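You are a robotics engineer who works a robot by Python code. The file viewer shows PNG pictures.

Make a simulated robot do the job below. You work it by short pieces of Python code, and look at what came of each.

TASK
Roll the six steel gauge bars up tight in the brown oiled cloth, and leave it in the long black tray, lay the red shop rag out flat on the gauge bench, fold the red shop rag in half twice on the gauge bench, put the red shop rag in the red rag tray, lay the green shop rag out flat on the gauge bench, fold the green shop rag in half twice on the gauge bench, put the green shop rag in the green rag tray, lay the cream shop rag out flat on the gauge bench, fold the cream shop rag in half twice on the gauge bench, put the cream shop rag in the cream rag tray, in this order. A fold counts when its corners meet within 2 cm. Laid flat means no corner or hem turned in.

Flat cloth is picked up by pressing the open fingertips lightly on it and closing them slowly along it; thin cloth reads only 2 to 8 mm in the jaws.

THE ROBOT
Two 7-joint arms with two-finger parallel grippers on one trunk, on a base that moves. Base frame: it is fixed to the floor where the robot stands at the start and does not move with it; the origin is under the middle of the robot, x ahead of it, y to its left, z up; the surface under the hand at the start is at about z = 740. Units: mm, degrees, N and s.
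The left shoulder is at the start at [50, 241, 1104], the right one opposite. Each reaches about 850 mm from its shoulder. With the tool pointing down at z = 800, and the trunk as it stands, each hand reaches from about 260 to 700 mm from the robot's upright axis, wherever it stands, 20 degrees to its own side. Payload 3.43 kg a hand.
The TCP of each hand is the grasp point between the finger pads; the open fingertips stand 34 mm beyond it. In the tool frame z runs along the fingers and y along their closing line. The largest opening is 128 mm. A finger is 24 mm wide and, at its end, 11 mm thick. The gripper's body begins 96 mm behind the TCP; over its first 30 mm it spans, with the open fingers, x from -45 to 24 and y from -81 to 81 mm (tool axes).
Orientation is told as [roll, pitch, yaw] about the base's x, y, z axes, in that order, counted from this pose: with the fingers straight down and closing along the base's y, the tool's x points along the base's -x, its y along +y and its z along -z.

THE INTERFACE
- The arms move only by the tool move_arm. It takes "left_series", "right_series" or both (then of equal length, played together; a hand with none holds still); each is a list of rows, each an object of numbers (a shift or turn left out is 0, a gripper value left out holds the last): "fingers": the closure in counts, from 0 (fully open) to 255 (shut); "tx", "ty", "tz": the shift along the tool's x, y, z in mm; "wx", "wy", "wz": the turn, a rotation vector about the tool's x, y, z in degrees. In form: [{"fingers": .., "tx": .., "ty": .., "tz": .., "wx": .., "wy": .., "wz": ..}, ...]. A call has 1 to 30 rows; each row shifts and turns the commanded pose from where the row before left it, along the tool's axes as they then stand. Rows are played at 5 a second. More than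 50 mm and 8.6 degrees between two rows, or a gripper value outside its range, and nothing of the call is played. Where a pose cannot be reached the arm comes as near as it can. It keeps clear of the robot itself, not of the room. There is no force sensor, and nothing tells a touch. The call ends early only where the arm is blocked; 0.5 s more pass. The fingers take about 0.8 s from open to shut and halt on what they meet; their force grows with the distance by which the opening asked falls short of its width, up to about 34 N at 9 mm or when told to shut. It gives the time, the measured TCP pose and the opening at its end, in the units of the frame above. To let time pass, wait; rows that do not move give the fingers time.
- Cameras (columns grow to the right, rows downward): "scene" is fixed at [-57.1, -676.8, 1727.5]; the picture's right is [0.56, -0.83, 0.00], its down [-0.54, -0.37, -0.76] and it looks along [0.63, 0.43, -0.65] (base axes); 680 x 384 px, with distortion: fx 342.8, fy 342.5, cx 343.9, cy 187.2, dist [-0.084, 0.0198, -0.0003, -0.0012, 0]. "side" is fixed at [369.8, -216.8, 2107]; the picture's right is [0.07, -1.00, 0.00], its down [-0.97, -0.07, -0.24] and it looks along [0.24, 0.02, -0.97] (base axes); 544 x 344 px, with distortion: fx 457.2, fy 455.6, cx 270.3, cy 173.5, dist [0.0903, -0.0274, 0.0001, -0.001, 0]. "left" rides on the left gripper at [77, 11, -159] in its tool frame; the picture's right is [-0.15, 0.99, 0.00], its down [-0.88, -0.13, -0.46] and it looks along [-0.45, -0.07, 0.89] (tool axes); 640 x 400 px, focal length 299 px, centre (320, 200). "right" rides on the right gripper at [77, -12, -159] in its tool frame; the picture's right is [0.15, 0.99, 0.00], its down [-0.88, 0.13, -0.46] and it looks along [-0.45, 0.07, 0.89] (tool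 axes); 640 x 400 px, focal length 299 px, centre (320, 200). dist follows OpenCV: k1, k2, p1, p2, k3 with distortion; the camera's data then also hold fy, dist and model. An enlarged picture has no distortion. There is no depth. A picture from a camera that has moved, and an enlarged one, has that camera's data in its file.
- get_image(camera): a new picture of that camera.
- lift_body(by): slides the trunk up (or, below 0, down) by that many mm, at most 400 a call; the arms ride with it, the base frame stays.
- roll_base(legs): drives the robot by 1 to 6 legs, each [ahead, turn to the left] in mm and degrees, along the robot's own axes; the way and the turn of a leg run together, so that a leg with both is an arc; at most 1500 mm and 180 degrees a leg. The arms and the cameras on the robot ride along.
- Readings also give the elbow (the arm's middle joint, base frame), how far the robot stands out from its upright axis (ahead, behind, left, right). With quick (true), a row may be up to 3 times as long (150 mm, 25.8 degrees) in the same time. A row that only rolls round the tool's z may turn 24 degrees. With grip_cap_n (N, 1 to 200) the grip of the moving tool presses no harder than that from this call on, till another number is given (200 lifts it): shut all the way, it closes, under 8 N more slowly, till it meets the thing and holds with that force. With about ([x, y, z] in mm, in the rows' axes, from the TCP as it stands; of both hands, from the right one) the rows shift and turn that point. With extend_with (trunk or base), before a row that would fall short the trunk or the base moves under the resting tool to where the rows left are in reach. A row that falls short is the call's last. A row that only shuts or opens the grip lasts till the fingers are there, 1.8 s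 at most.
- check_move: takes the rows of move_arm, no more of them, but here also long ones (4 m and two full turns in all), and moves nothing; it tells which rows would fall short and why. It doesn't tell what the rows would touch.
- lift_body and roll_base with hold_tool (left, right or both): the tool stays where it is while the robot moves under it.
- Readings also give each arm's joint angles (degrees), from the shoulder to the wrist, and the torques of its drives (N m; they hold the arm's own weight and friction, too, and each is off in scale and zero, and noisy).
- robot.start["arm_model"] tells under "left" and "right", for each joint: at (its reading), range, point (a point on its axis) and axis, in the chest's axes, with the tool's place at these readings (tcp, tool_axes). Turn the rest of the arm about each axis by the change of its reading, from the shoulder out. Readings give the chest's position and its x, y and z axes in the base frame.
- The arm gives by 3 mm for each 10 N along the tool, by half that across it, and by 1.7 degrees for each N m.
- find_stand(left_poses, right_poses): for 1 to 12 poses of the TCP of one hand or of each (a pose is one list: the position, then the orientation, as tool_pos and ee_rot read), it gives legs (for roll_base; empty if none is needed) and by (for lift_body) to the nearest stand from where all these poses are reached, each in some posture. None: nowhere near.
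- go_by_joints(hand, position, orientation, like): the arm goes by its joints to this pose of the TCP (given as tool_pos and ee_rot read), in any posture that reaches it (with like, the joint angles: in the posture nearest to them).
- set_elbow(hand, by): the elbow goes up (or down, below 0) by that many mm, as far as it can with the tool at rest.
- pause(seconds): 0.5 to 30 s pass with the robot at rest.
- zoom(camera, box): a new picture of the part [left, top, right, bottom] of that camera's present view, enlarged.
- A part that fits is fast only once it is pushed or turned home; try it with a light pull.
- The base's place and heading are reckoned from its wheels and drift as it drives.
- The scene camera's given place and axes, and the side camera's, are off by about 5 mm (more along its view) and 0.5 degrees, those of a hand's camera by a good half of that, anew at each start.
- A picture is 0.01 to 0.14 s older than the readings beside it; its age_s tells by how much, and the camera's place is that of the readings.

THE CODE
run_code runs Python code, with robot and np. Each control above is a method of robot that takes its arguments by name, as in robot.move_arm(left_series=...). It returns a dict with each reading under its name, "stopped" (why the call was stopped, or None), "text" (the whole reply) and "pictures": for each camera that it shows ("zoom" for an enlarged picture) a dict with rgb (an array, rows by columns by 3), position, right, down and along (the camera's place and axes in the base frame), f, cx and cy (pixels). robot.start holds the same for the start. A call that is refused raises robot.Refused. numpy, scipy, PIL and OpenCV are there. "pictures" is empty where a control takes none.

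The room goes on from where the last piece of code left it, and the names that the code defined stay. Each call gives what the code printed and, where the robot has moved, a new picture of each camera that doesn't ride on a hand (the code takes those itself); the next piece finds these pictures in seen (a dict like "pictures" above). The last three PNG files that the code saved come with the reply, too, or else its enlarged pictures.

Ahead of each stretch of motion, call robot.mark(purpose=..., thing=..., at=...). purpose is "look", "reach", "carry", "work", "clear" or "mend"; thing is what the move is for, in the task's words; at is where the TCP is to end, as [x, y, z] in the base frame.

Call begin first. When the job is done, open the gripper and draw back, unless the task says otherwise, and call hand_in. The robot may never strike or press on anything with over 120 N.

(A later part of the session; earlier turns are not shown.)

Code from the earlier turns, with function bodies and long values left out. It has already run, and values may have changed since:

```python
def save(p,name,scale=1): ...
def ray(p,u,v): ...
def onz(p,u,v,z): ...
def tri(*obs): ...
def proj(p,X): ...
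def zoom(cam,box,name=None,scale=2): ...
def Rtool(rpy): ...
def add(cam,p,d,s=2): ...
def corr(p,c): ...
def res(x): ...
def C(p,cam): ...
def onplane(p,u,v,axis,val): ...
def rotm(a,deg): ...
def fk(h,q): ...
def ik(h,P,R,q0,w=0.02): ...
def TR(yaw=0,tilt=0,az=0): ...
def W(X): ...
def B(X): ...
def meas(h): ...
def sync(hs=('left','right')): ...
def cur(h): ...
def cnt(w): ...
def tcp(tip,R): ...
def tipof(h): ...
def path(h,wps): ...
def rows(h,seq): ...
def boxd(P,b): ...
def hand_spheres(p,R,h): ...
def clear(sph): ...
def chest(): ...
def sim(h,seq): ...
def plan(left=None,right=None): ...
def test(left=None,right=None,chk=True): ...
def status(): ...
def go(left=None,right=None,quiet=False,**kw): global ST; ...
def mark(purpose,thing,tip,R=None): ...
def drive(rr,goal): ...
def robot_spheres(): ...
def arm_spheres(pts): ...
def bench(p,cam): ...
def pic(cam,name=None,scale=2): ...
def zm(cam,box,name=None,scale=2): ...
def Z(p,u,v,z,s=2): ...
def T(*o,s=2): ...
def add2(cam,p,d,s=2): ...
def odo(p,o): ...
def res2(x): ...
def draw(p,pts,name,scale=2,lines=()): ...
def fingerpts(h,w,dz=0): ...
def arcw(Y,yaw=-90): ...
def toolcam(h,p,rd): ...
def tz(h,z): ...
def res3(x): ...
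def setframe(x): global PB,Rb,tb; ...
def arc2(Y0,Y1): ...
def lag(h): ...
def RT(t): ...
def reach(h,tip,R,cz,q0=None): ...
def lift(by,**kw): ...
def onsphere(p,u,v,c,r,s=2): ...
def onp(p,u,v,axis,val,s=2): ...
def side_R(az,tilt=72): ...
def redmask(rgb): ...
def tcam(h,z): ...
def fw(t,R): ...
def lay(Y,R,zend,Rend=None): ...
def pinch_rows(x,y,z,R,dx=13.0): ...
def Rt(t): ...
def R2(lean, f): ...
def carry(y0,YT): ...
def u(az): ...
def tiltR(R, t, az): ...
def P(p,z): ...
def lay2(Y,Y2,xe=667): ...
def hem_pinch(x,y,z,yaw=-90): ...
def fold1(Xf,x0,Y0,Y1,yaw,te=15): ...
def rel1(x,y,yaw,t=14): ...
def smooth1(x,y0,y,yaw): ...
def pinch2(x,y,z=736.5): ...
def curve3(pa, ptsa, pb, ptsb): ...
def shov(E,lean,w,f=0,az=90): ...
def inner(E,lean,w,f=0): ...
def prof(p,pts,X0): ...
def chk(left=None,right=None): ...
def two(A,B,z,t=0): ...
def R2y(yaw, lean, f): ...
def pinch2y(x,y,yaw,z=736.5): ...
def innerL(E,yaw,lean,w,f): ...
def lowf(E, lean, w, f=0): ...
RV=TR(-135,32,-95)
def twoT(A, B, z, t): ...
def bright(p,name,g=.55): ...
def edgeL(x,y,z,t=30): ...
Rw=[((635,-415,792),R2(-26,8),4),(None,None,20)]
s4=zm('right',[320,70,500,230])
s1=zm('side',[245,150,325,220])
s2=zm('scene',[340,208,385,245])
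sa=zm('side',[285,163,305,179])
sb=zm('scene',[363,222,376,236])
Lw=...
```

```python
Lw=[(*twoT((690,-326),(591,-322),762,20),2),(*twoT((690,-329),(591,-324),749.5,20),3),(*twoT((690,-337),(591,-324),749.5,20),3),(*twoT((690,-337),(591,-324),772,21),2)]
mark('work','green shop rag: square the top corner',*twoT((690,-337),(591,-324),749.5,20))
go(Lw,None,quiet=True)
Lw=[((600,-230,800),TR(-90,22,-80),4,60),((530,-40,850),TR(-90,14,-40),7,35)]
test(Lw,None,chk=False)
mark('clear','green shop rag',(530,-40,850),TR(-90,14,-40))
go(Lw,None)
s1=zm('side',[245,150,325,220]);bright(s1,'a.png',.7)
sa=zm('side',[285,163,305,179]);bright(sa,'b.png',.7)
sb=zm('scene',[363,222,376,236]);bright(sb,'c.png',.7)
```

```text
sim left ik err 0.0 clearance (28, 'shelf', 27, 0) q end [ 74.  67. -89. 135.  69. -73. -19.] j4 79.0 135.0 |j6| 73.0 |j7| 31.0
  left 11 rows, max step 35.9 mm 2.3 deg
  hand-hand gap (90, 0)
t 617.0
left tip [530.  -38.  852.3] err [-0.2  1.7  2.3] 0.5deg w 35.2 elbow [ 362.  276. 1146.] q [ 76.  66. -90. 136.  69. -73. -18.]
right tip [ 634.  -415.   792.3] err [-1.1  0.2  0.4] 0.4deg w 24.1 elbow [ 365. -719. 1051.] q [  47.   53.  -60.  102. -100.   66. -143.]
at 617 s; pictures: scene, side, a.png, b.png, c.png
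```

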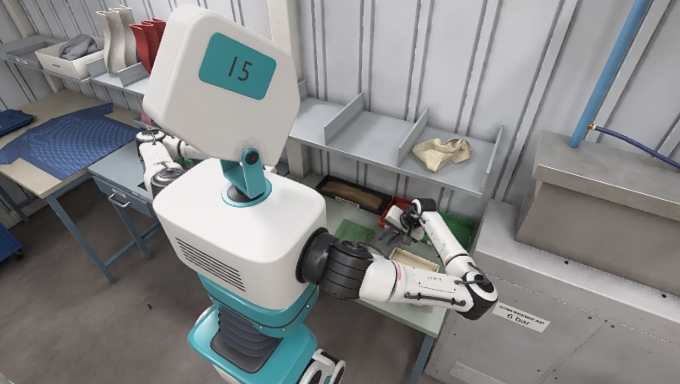

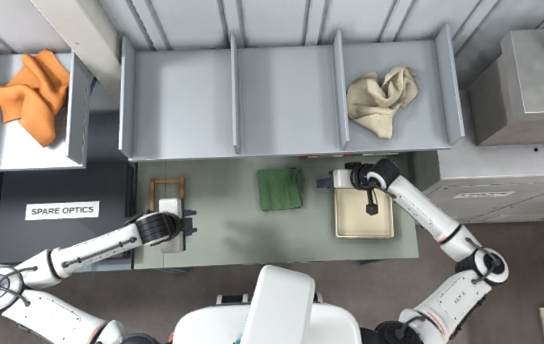

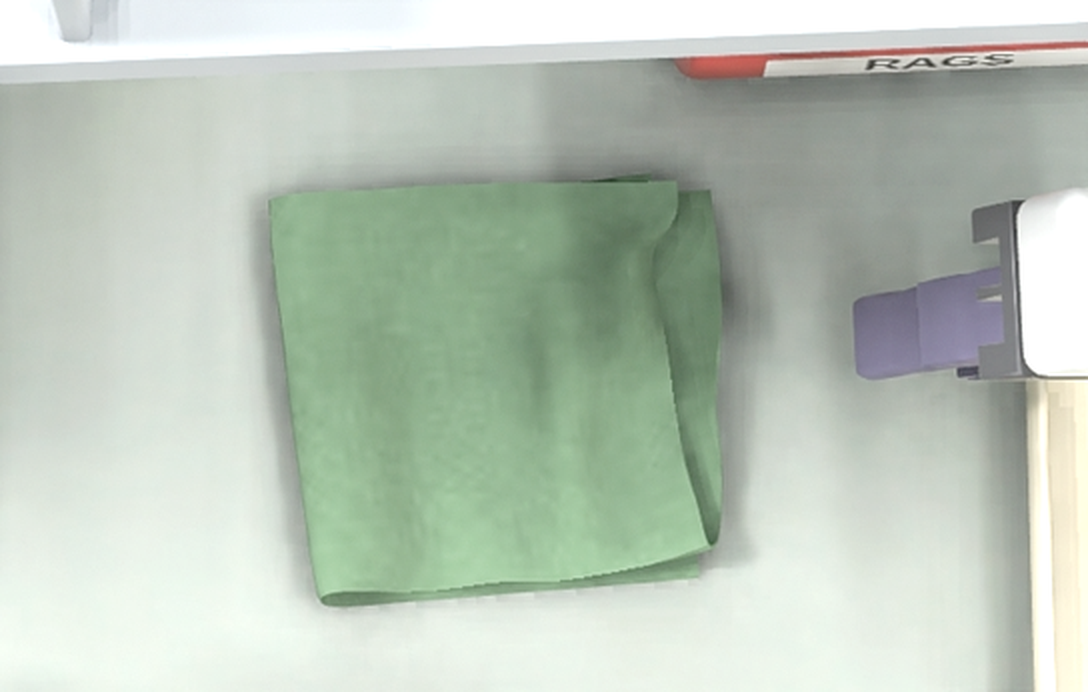

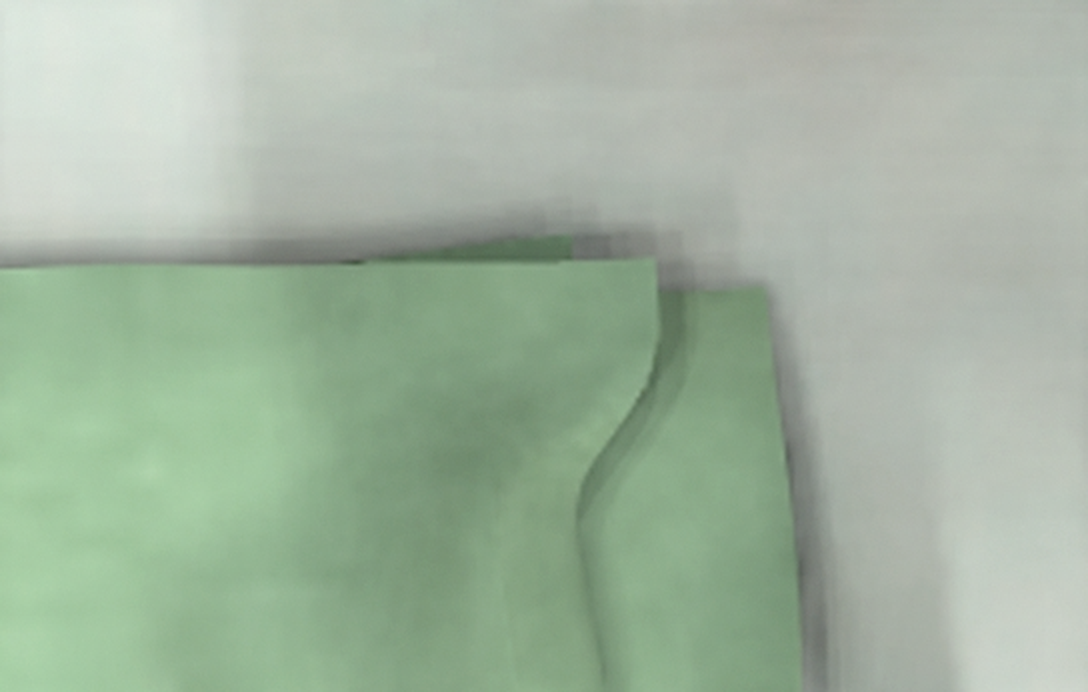

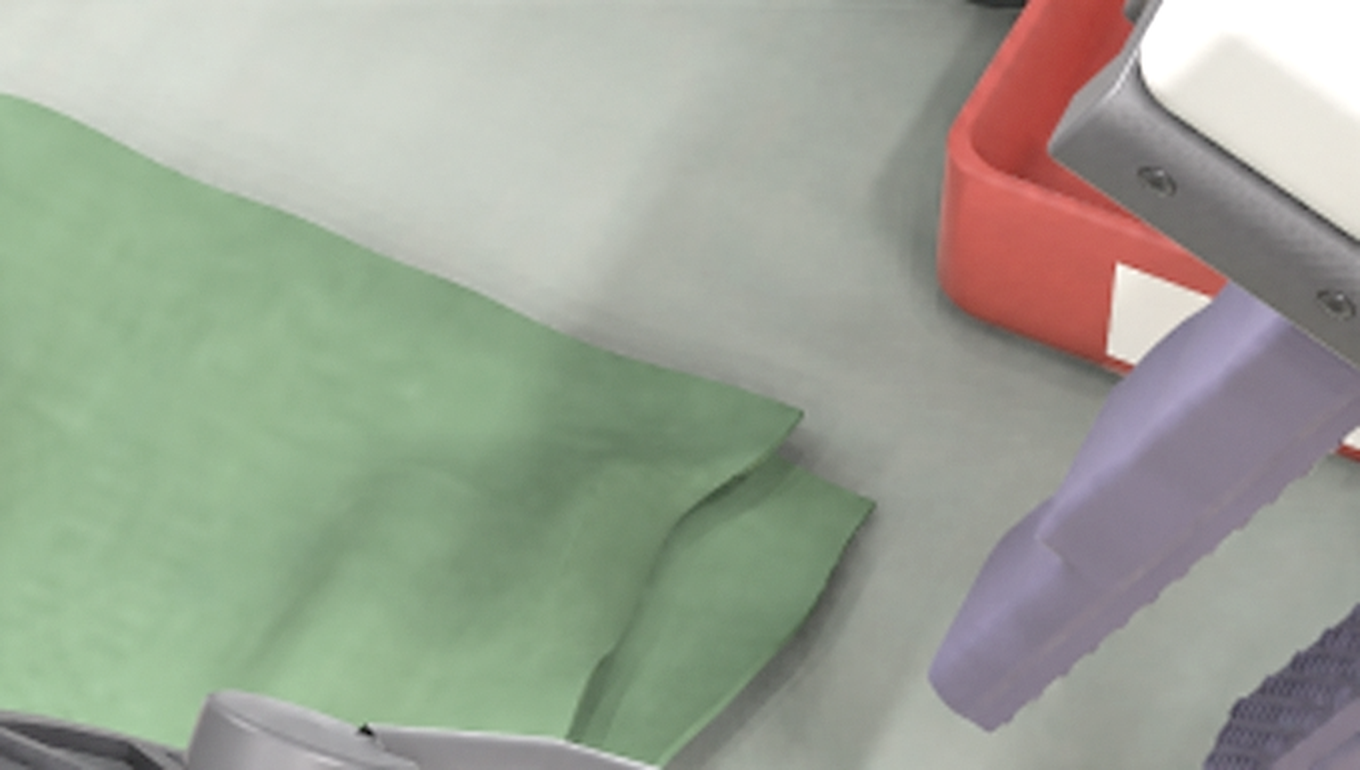

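```python
Lw=[((630,-215,795),TR(-90,26,-85),7,10),(*edgeL(684,-270,768),3,0),(*edgeL(684,-273,744),4),(*edgeL(670,-270,744),4)]
Rw=[(None,None,6),(*lowf((706,-365,775),-32,4,2),8,4),(None,None,4)]
test(Lw,Rw)
mark('mend','green shop rag: bare the lower inner corner',*edgeL(670,-270,744))
go(Lw,Rw)
s1=zm('side',[265,155,315,195]);bright(s1,'a.png',.7)
s4=zm('right',[260,80,460,230]);bright(s4,'b.png',.7)
```

```text
sim left ik err 0.0 clearance (25, 'shelf', 8, 5) q end [ 63.  20. -85.  73.  87. -55. -43.] j4 69.0 132.0 |j6| 71.0 |j7| 46.0
 sim right ik err 0.0 clearance (38, 'shelf', 8, 6) q end [  53.   35.  -60.   74.  -92.   70. -155.] j4 74.0 102.0 |j6| 70.0 |j7| 155.0
  left 18 rows, max step 35.5 mm 2.7 deg
  right 18 rows, max step 16.5 mm 1.1 deg
  hand-hand gap (120, 12)
   every row is in reach
t 620.9
left tip [ 674.9 -279.8  750.1] err [4.3 0.7 6.1] 1.0deg w 0.0 elbow [ 490.   86. 1049.] q [ 63.  20. -85.  73.  87. -54. -43.]
right tip [ 705.9 -362.4  776. ] err [-0.1  0.9 -0.1] 0.3deg w 4.0 elbow [ 431. -643. 1032.] q [  53.   35.  -60.   73.  -92.   70. -155.]
at 622 s; pictures: scene, side, a.png, b.png
```

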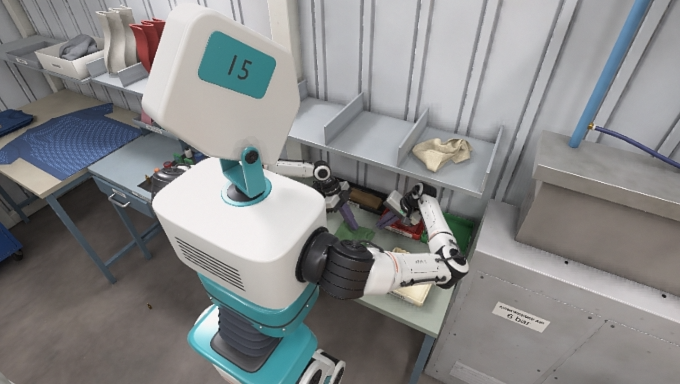

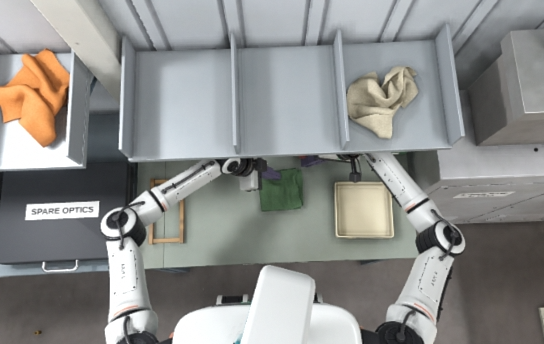

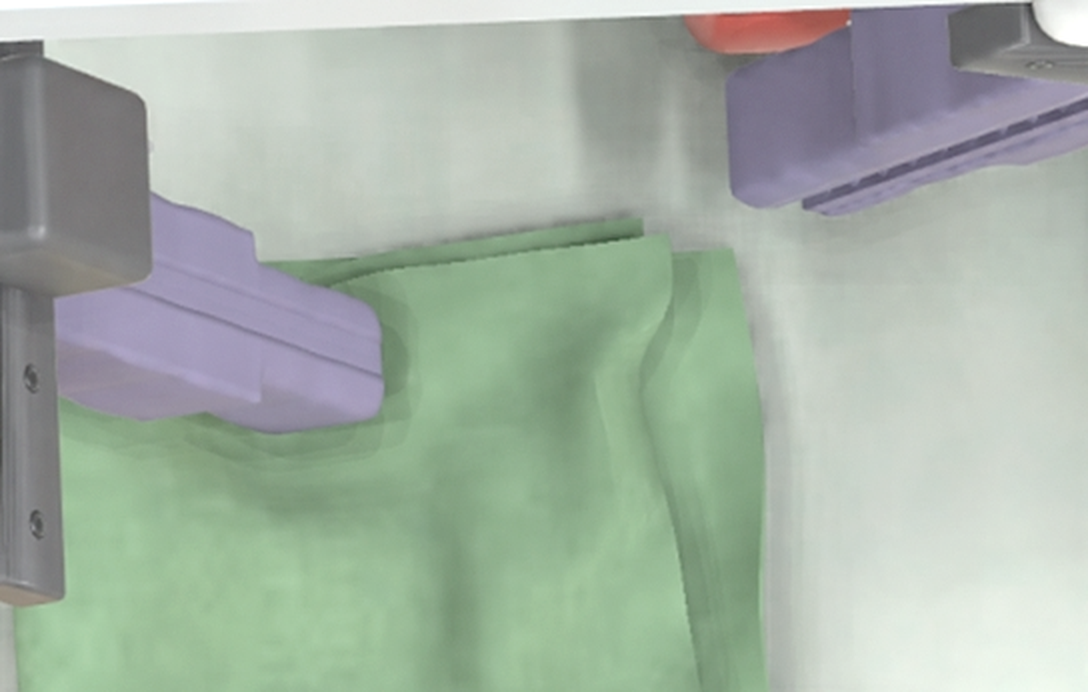

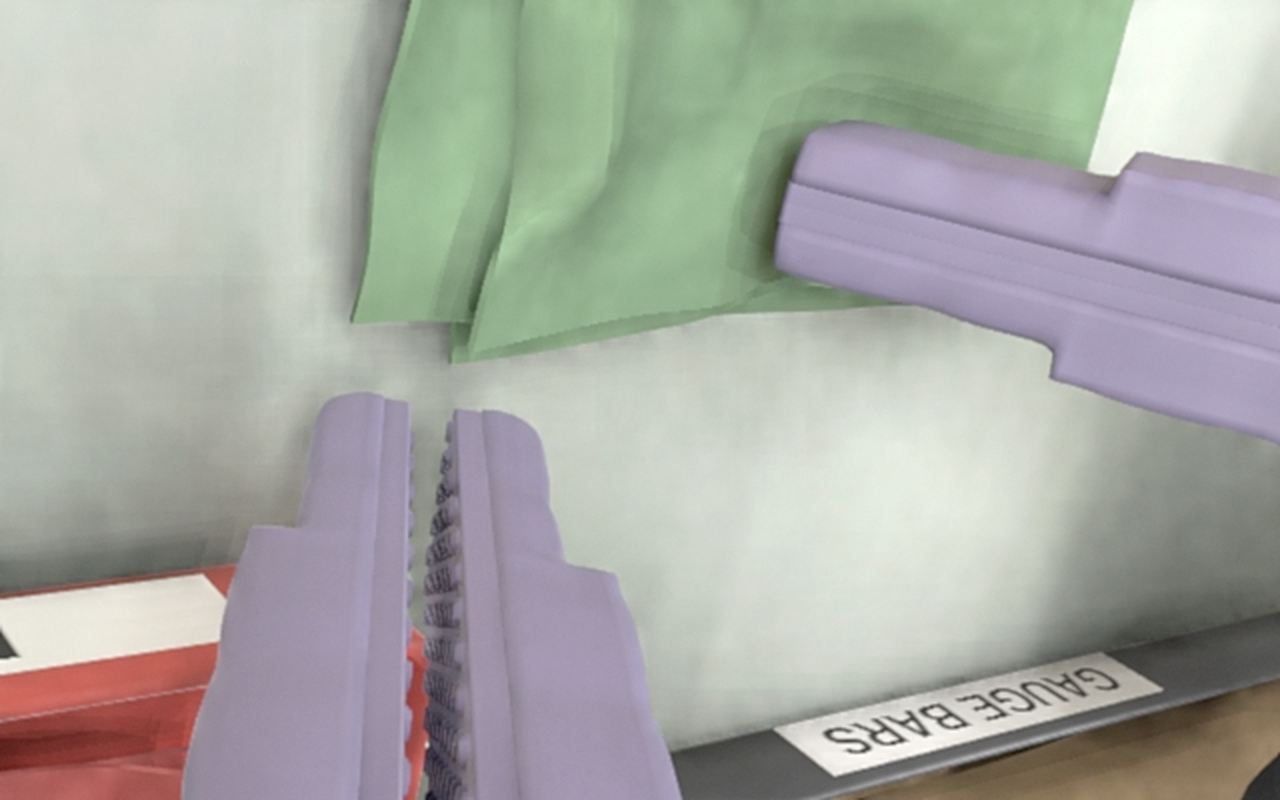

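```python
print('c2',T((s1,641,219),(s4,451,363)),'c4',T((s1,669,236),(s4,468,360)),'c3',T((s1,734,250),(s4,352,322)))
print('pad edge near (-Y finger)',T((s1,803,206),(s4,408,402)),'(+Y)',T((s1,790,205),(s4,456,411)))
print(Z(s1,641,219,745),Z(s1,560,229,744),Z(s1,560,247,752))
```

```text
c2 (array([ 702. , -340.1,  745.8]), array([0.1, 0.1])) c4 (array([ 696.8, -344.5,  755.7]), array([0.6, 0.6])) c3 (array([ 696.1, -356.8,  743.4]), array([0.2, 0.2]))
pad edge near (-Y finger) (array([ 695.1, -366.9,  775.1]), array([0.6, 0.6])) (+Y) (array([ 693.8, -364.1,  781.6]), array([0.5, 0.5]))
[ 702.4 -340.2  745. ] [ 701.3 -325.5  744. ] [ 695.9 -325.   752. ]
at 622 s; pictures: none, as the robot has not moved
```

```python
Rw=[(*lowf((710,-335,762),-30,4,2),4),(*lowf((709.3,-328,742.6),-30,4,2),4),(None,None,1),(None,None,7)]
Lw=[(None,None,9),(*edgeL(678,-240,744),7)]
mark('work','green shop rag: roll and crease the second fold',*edgeL(678,-240,744))
go(Lw,Rw)
s1=zm('side',[255,152,315,202]);bright(s1,'a.png',.7)
s4=zm('right',[260,80,500,230]);bright(s4,'b.png',.7)
s2=zm('scene',[340,208,385,245]);bright(s2,'c.png',.7)
```

```text
t 625.4
left tip [ 678.  -252.3  750.8] err [-0.2 -1.7  6.6] 0.7deg w 0.0 elbow [ 485.  103. 1053.] q [ 64.  23. -85.  74.  90. -55. -47.]
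right tip [ 709.2 -328.1  748.3] err [-0.1 -1.8  4.7] 0.1deg w 3.7 elbow [ 443. -613. 1022.] q [  53.   28.  -64.   69.  -96.   67. -153.]
at 625 s; pictures: scene, side, a.png, b.png, c.png
```

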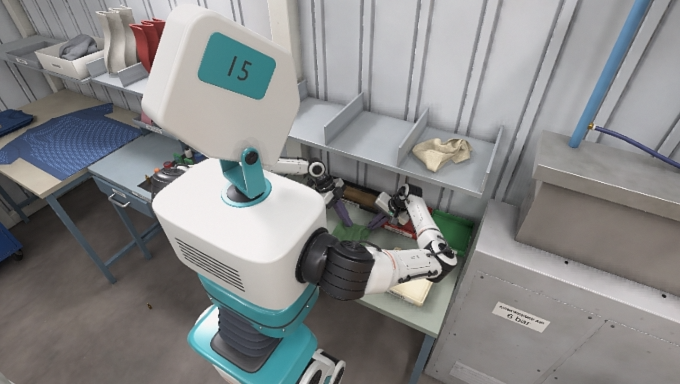

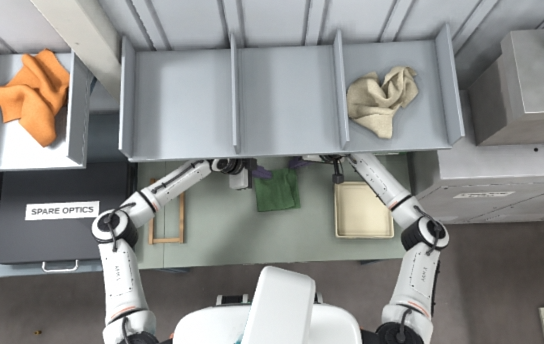

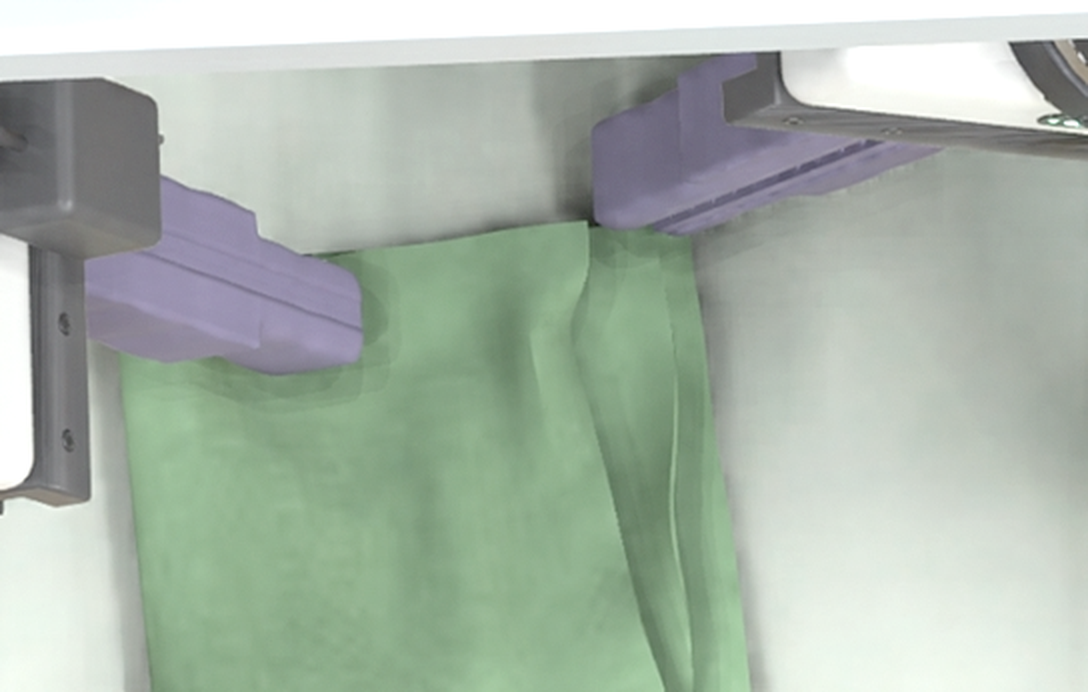

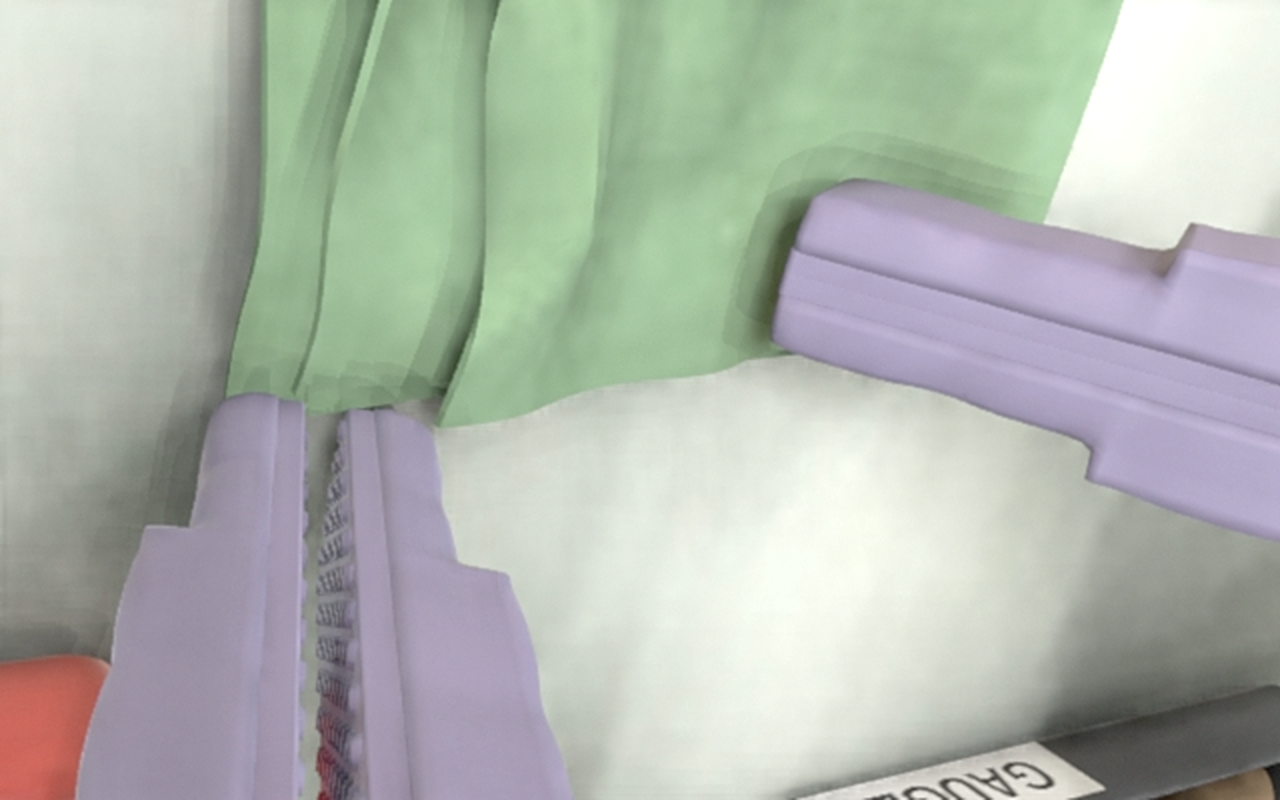

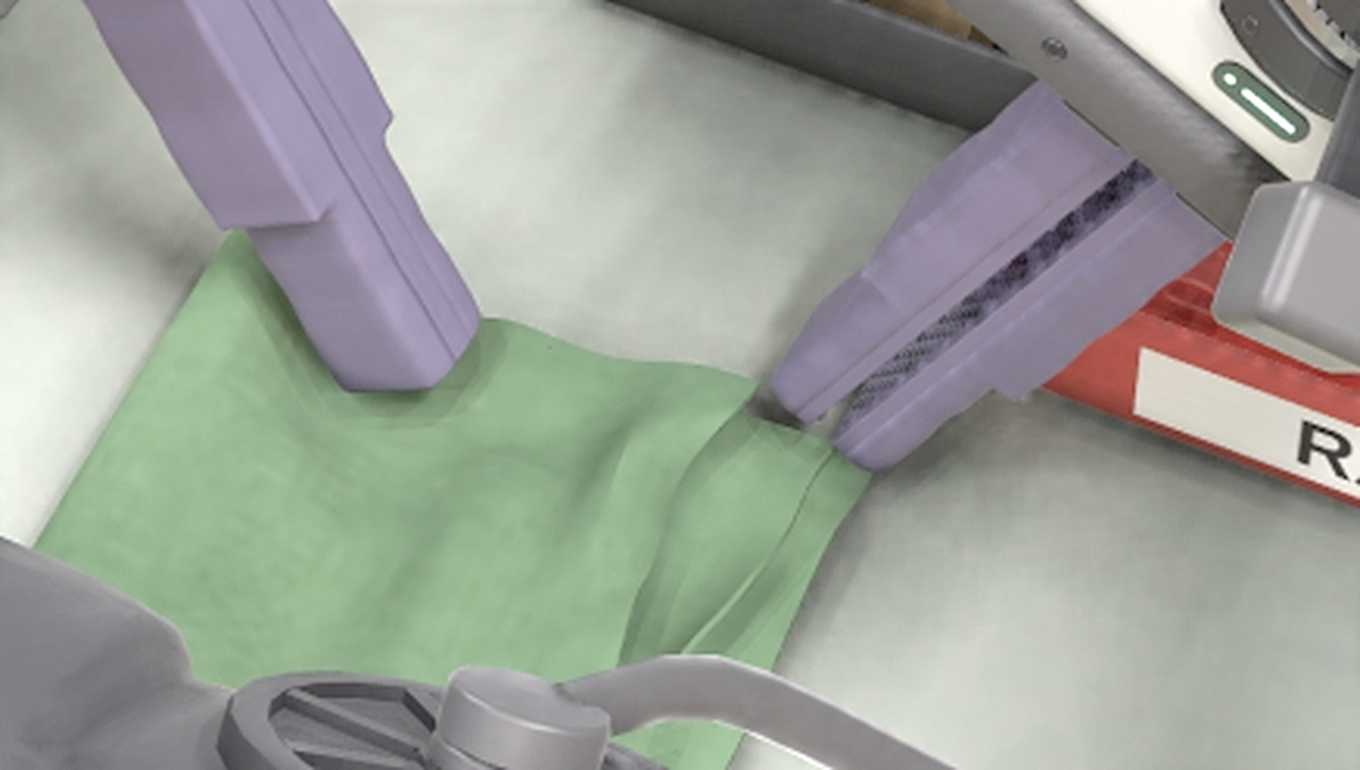

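```python
Rw=[(*lowf((711,-333,762),-30,4,2),2),(*lowf((690,-395,785),-30,12,5),4,12),(None,None,6)]
Lw=[(None,None,2),(*edgeL(678,-241,755),3),(*edgeL(678,-264,754),5),(*edgeL(678,-264,775),2)]
mark('work','green shop rag: square the top corner',*edgeL(678,-264,754))
go(Lw,Rw)
s1=zm('side',[245,150,325,220]);bright(s1,'a.png',.7)
s4=zm('right',[300,40,520,230]);bright(s4,'b.png',.7)
s2=zm('scene',[340,208,385,245]);bright(s2,'c.png',.7)
```

```text
t 628.2
left tip [ 677.1 -273.4  775.6] err [-1.   0.7  0.7] 0.5deg w 0.0 elbow [ 494.   93. 1061.] q [ 66.  21. -85.  75.  88. -58. -42.]
right tip [ 688.9 -390.4  787.7] err [-0.8 -0.6 -0.3] 0.4deg w 11.9 elbow [ 412. -676. 1037.] q [  52.   42.  -60.   83.  -94.   69. -152.]
at 628 s; pictures: scene, side, a.png, b.png, c.png
```

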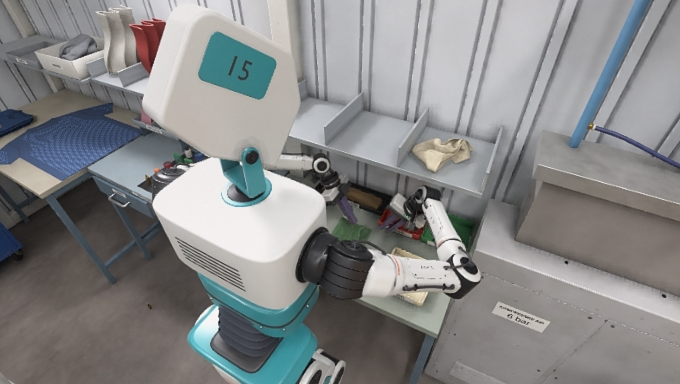

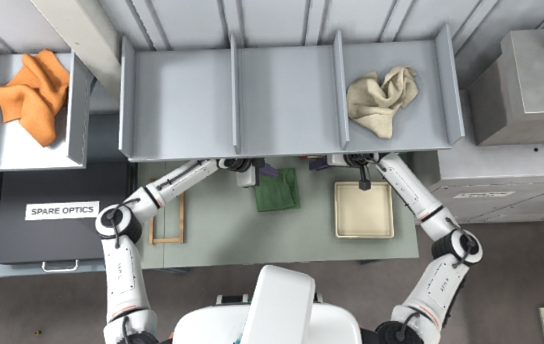

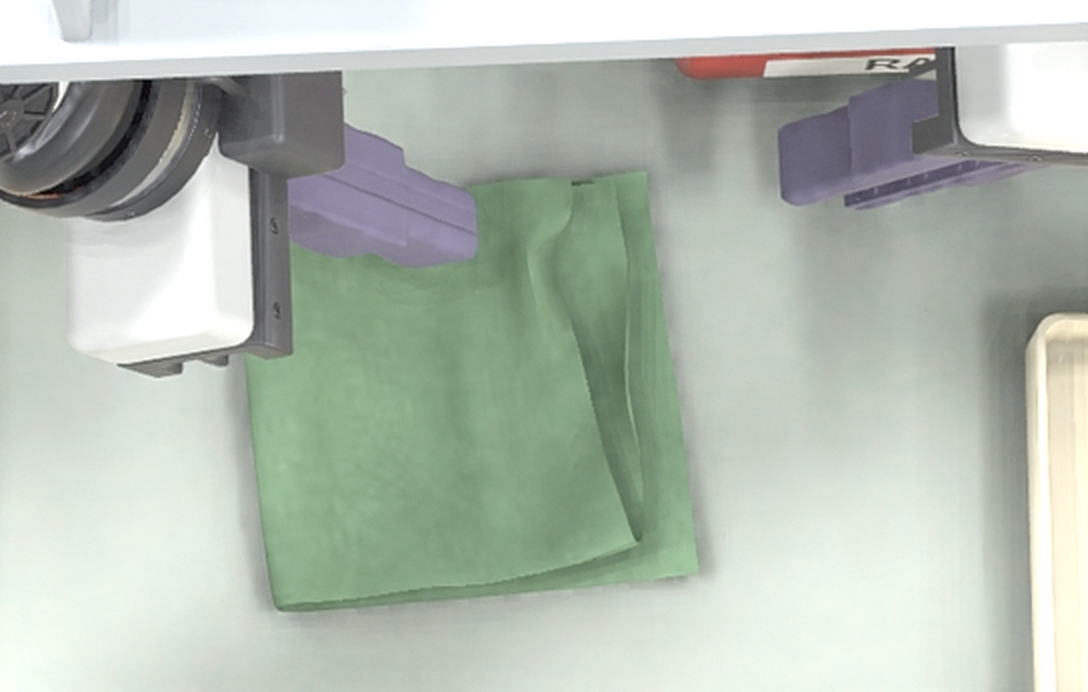

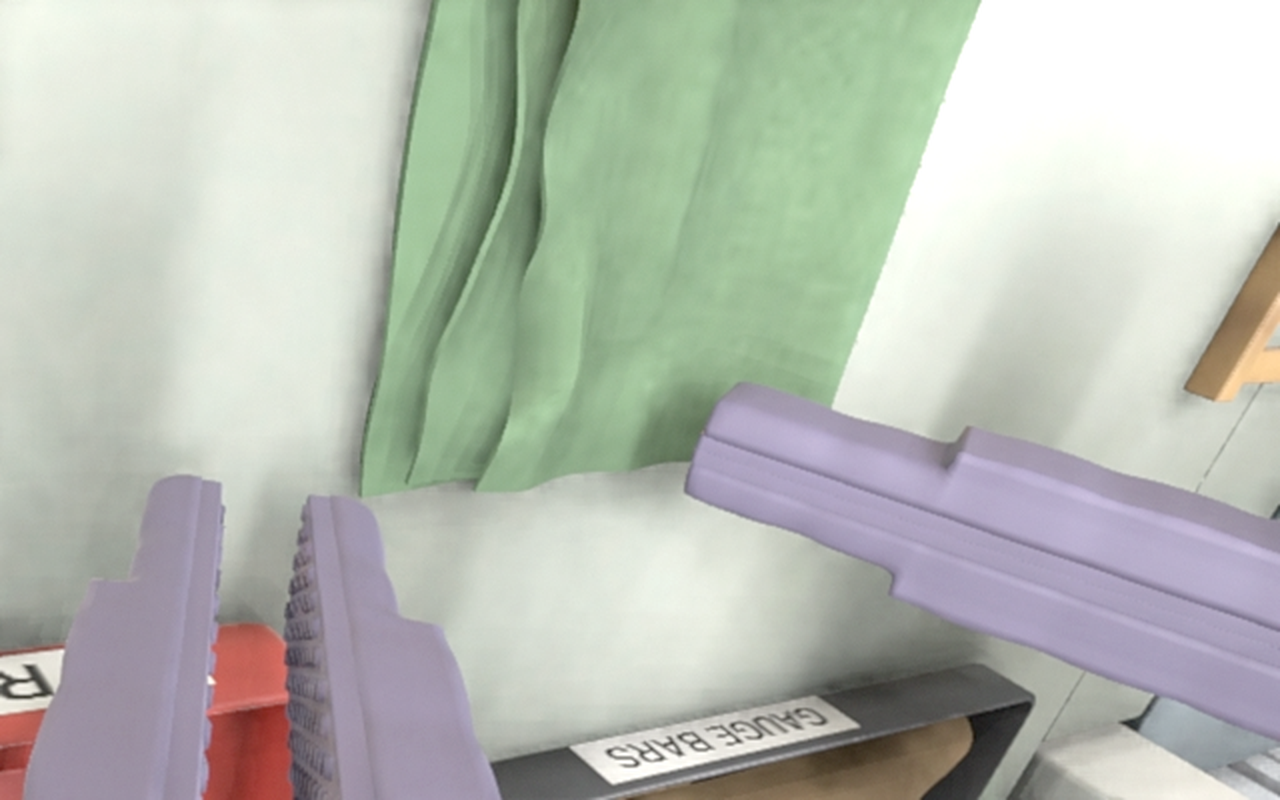

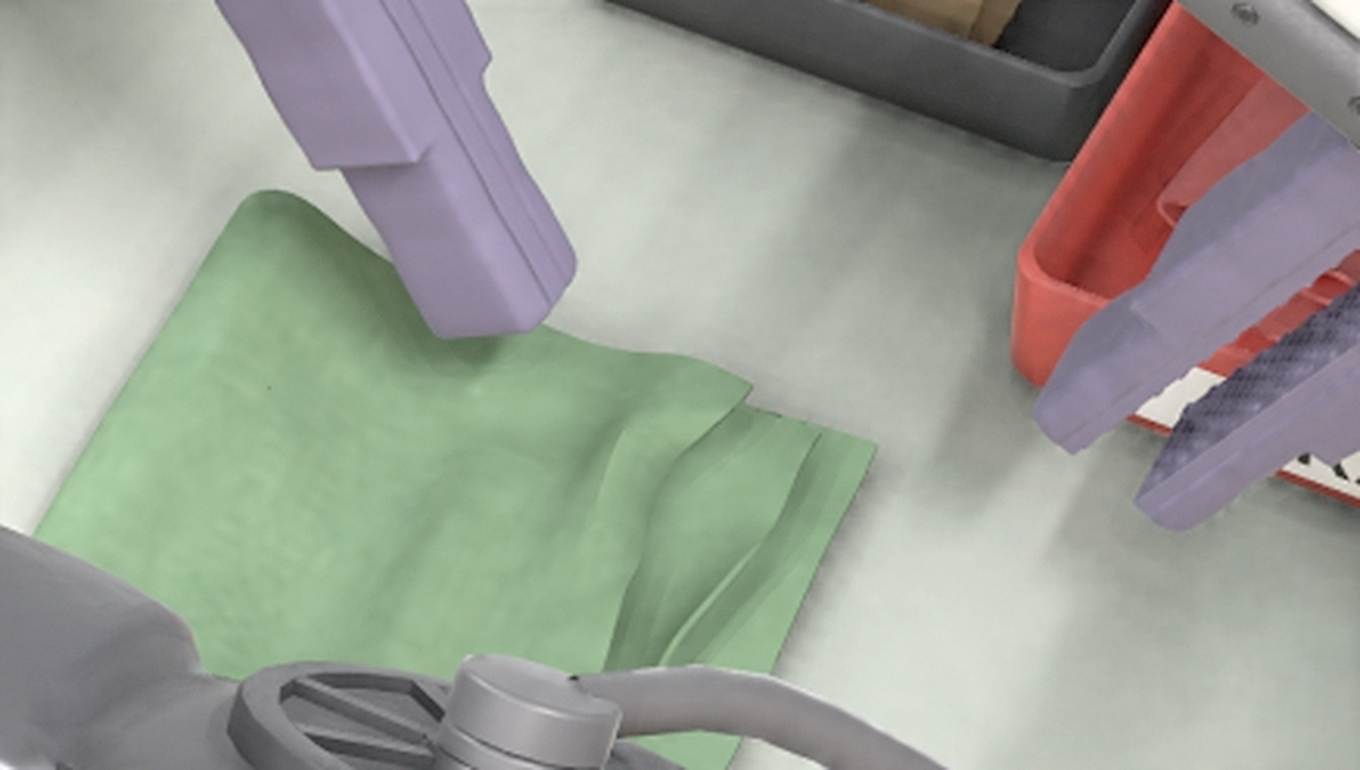

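```python
Lw=[(*edgeL(680,-301,766,26),3),(*edgeL(680,-303,751.3,26),3),(*edgeL(679,-324,751.3,26),6)]
mark('work','green shop rag: square the top corner',*edgeL(679,-324,751.3,26))
go(Lw,None)
s1=zm('side',[245,150,325,220]);bright(s1,'a.png',.7)
s4=zm('right',[300,40,520,230]);bright(s4,'b.png',.7)
s2=zm('scene',[340,208,385,245]);bright(s2,'c.png',.7)
```

```text
t 630.8
left tip [ 677.8 -333.3  751.2] err [-1.1  1.4 -0. ] 0.3deg w 0.0 elbow [ 504.   20. 1060.] q [ 67.   8. -88.  63.  86. -58. -39.]
right tip [ 688.9 -390.3  787.6] err [-0.8 -0.5 -0.4] 0.4deg w 11.9 elbow [ 412. -676. 1037.] q [  52.   42.  -60.   83.  -94.   69. -152.]
at 631 s; pictures: scene, side, a.png, b.png, c.png
```

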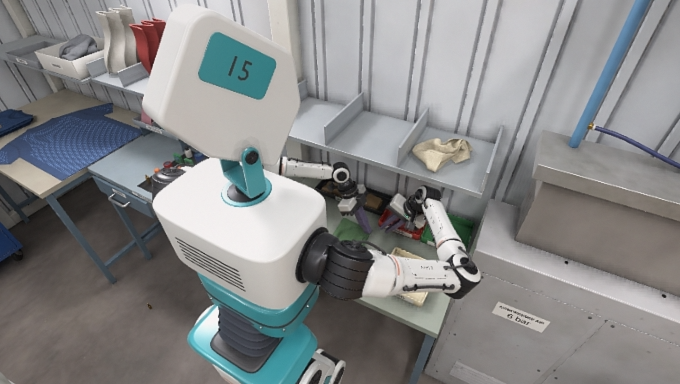

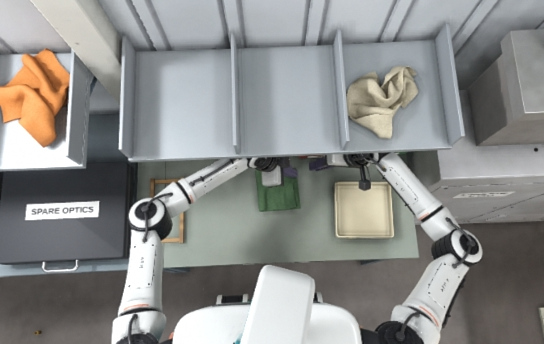

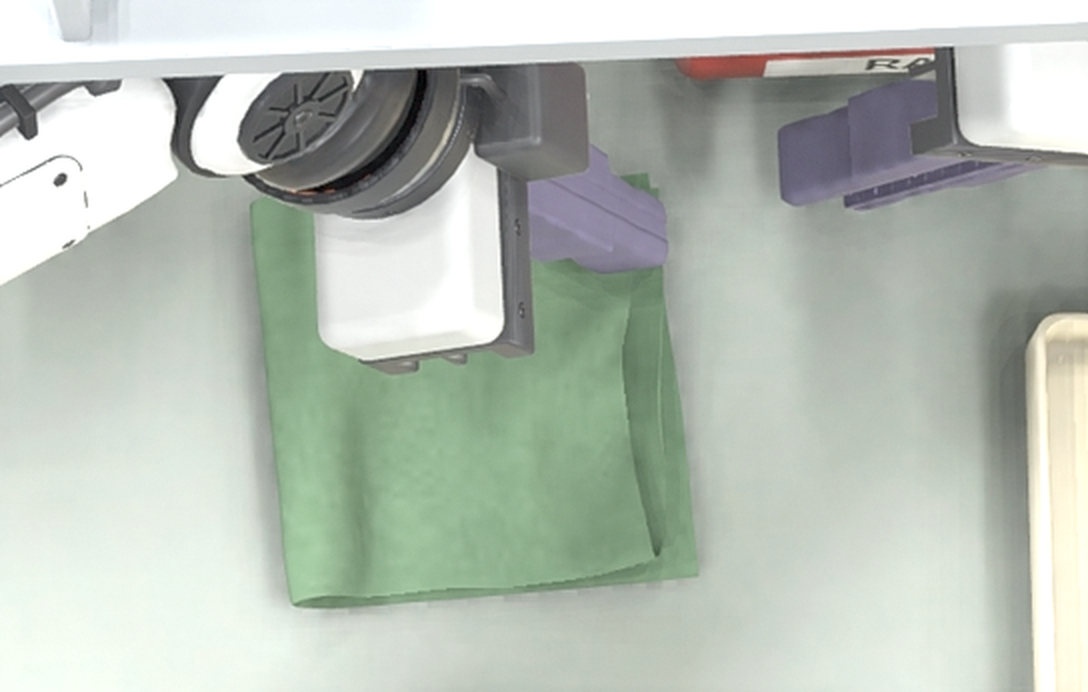

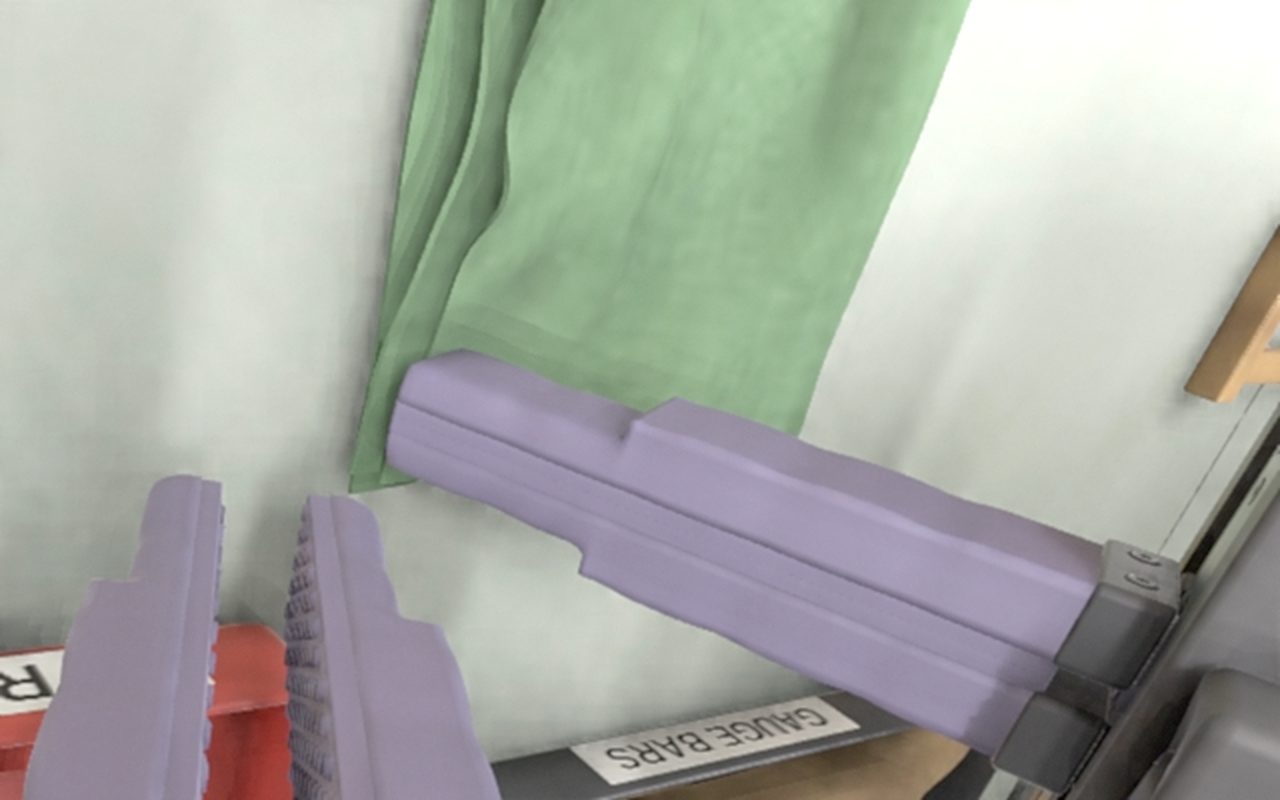

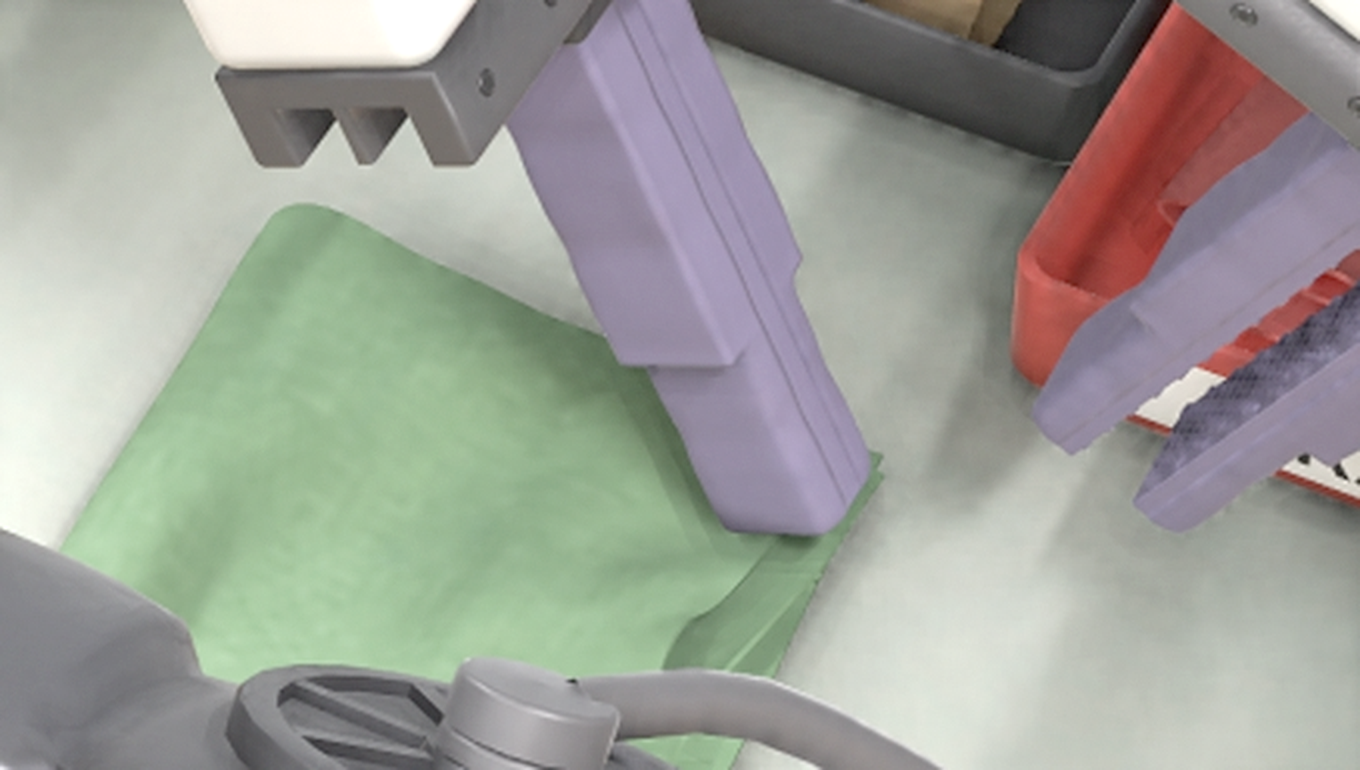

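```python
Lw=[(*edgeL(679,-323,772,26),2),(*twoT((688,-222),(589,-230),775,22),6,88),(*twoT((688,-223),(589,-232),756,21),2),(*twoT((688,-223),(589,-235),743,20),3),(None,None,2),(*twoT((688,-223),(589,-235),772,21),2)]
test(Lw,None,chk=False)
mark('work','green shop rag: crease the second fold',*twoT((688,-223),(589,-235),743,20))
go(Lw,None,quiet=True)
Lw=[((590,-170,810),TR(-90,19,-70),3,65),((530,-40,850),TR(-90,14,-40),5,35)]
mark('clear','green shop rag',(530,-40,850),TR(-90,14,-40))
go(Lw,None)
s1=zm('side',[245,150,325,220]);bright(s1,'a.png',.7)
s4=zm('right',[300,40,520,230]);bright(s4,'b.png',.7)
s2=zm('scene',[340,208,385,245]);bright(s2,'c.png',.7)
```

```text
sim left ik err 0.0 clearance (26, 'shelf', 25, 2) q end [ 70.  26. -91.  90.  79. -60. -20.] j4 65.0 90.0 |j6| 60.0 |j7| 38.0
  left 17 rows, max step 24.8 mm 1.0 deg
  hand-hand gap (78, 1)
t 636.6
left tip [528.8 -38.2 851.6] err [-1.2  1.8  1.7] 0.3deg w 34.7 elbow [ 362.  276. 1155.] q [ 79.  66. -94. 136.  69. -72. -18.]
right tip [ 688.9 -390.3  787.6] err [-0.8 -0.6 -0.5] 0.4deg w 11.9 elbow [ 409. -677. 1038.] q [  52.   42.  -60.   83.  -94.   69. -152.]
at 637 s; pictures: scene, side, a.png, b.png, c.png
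```

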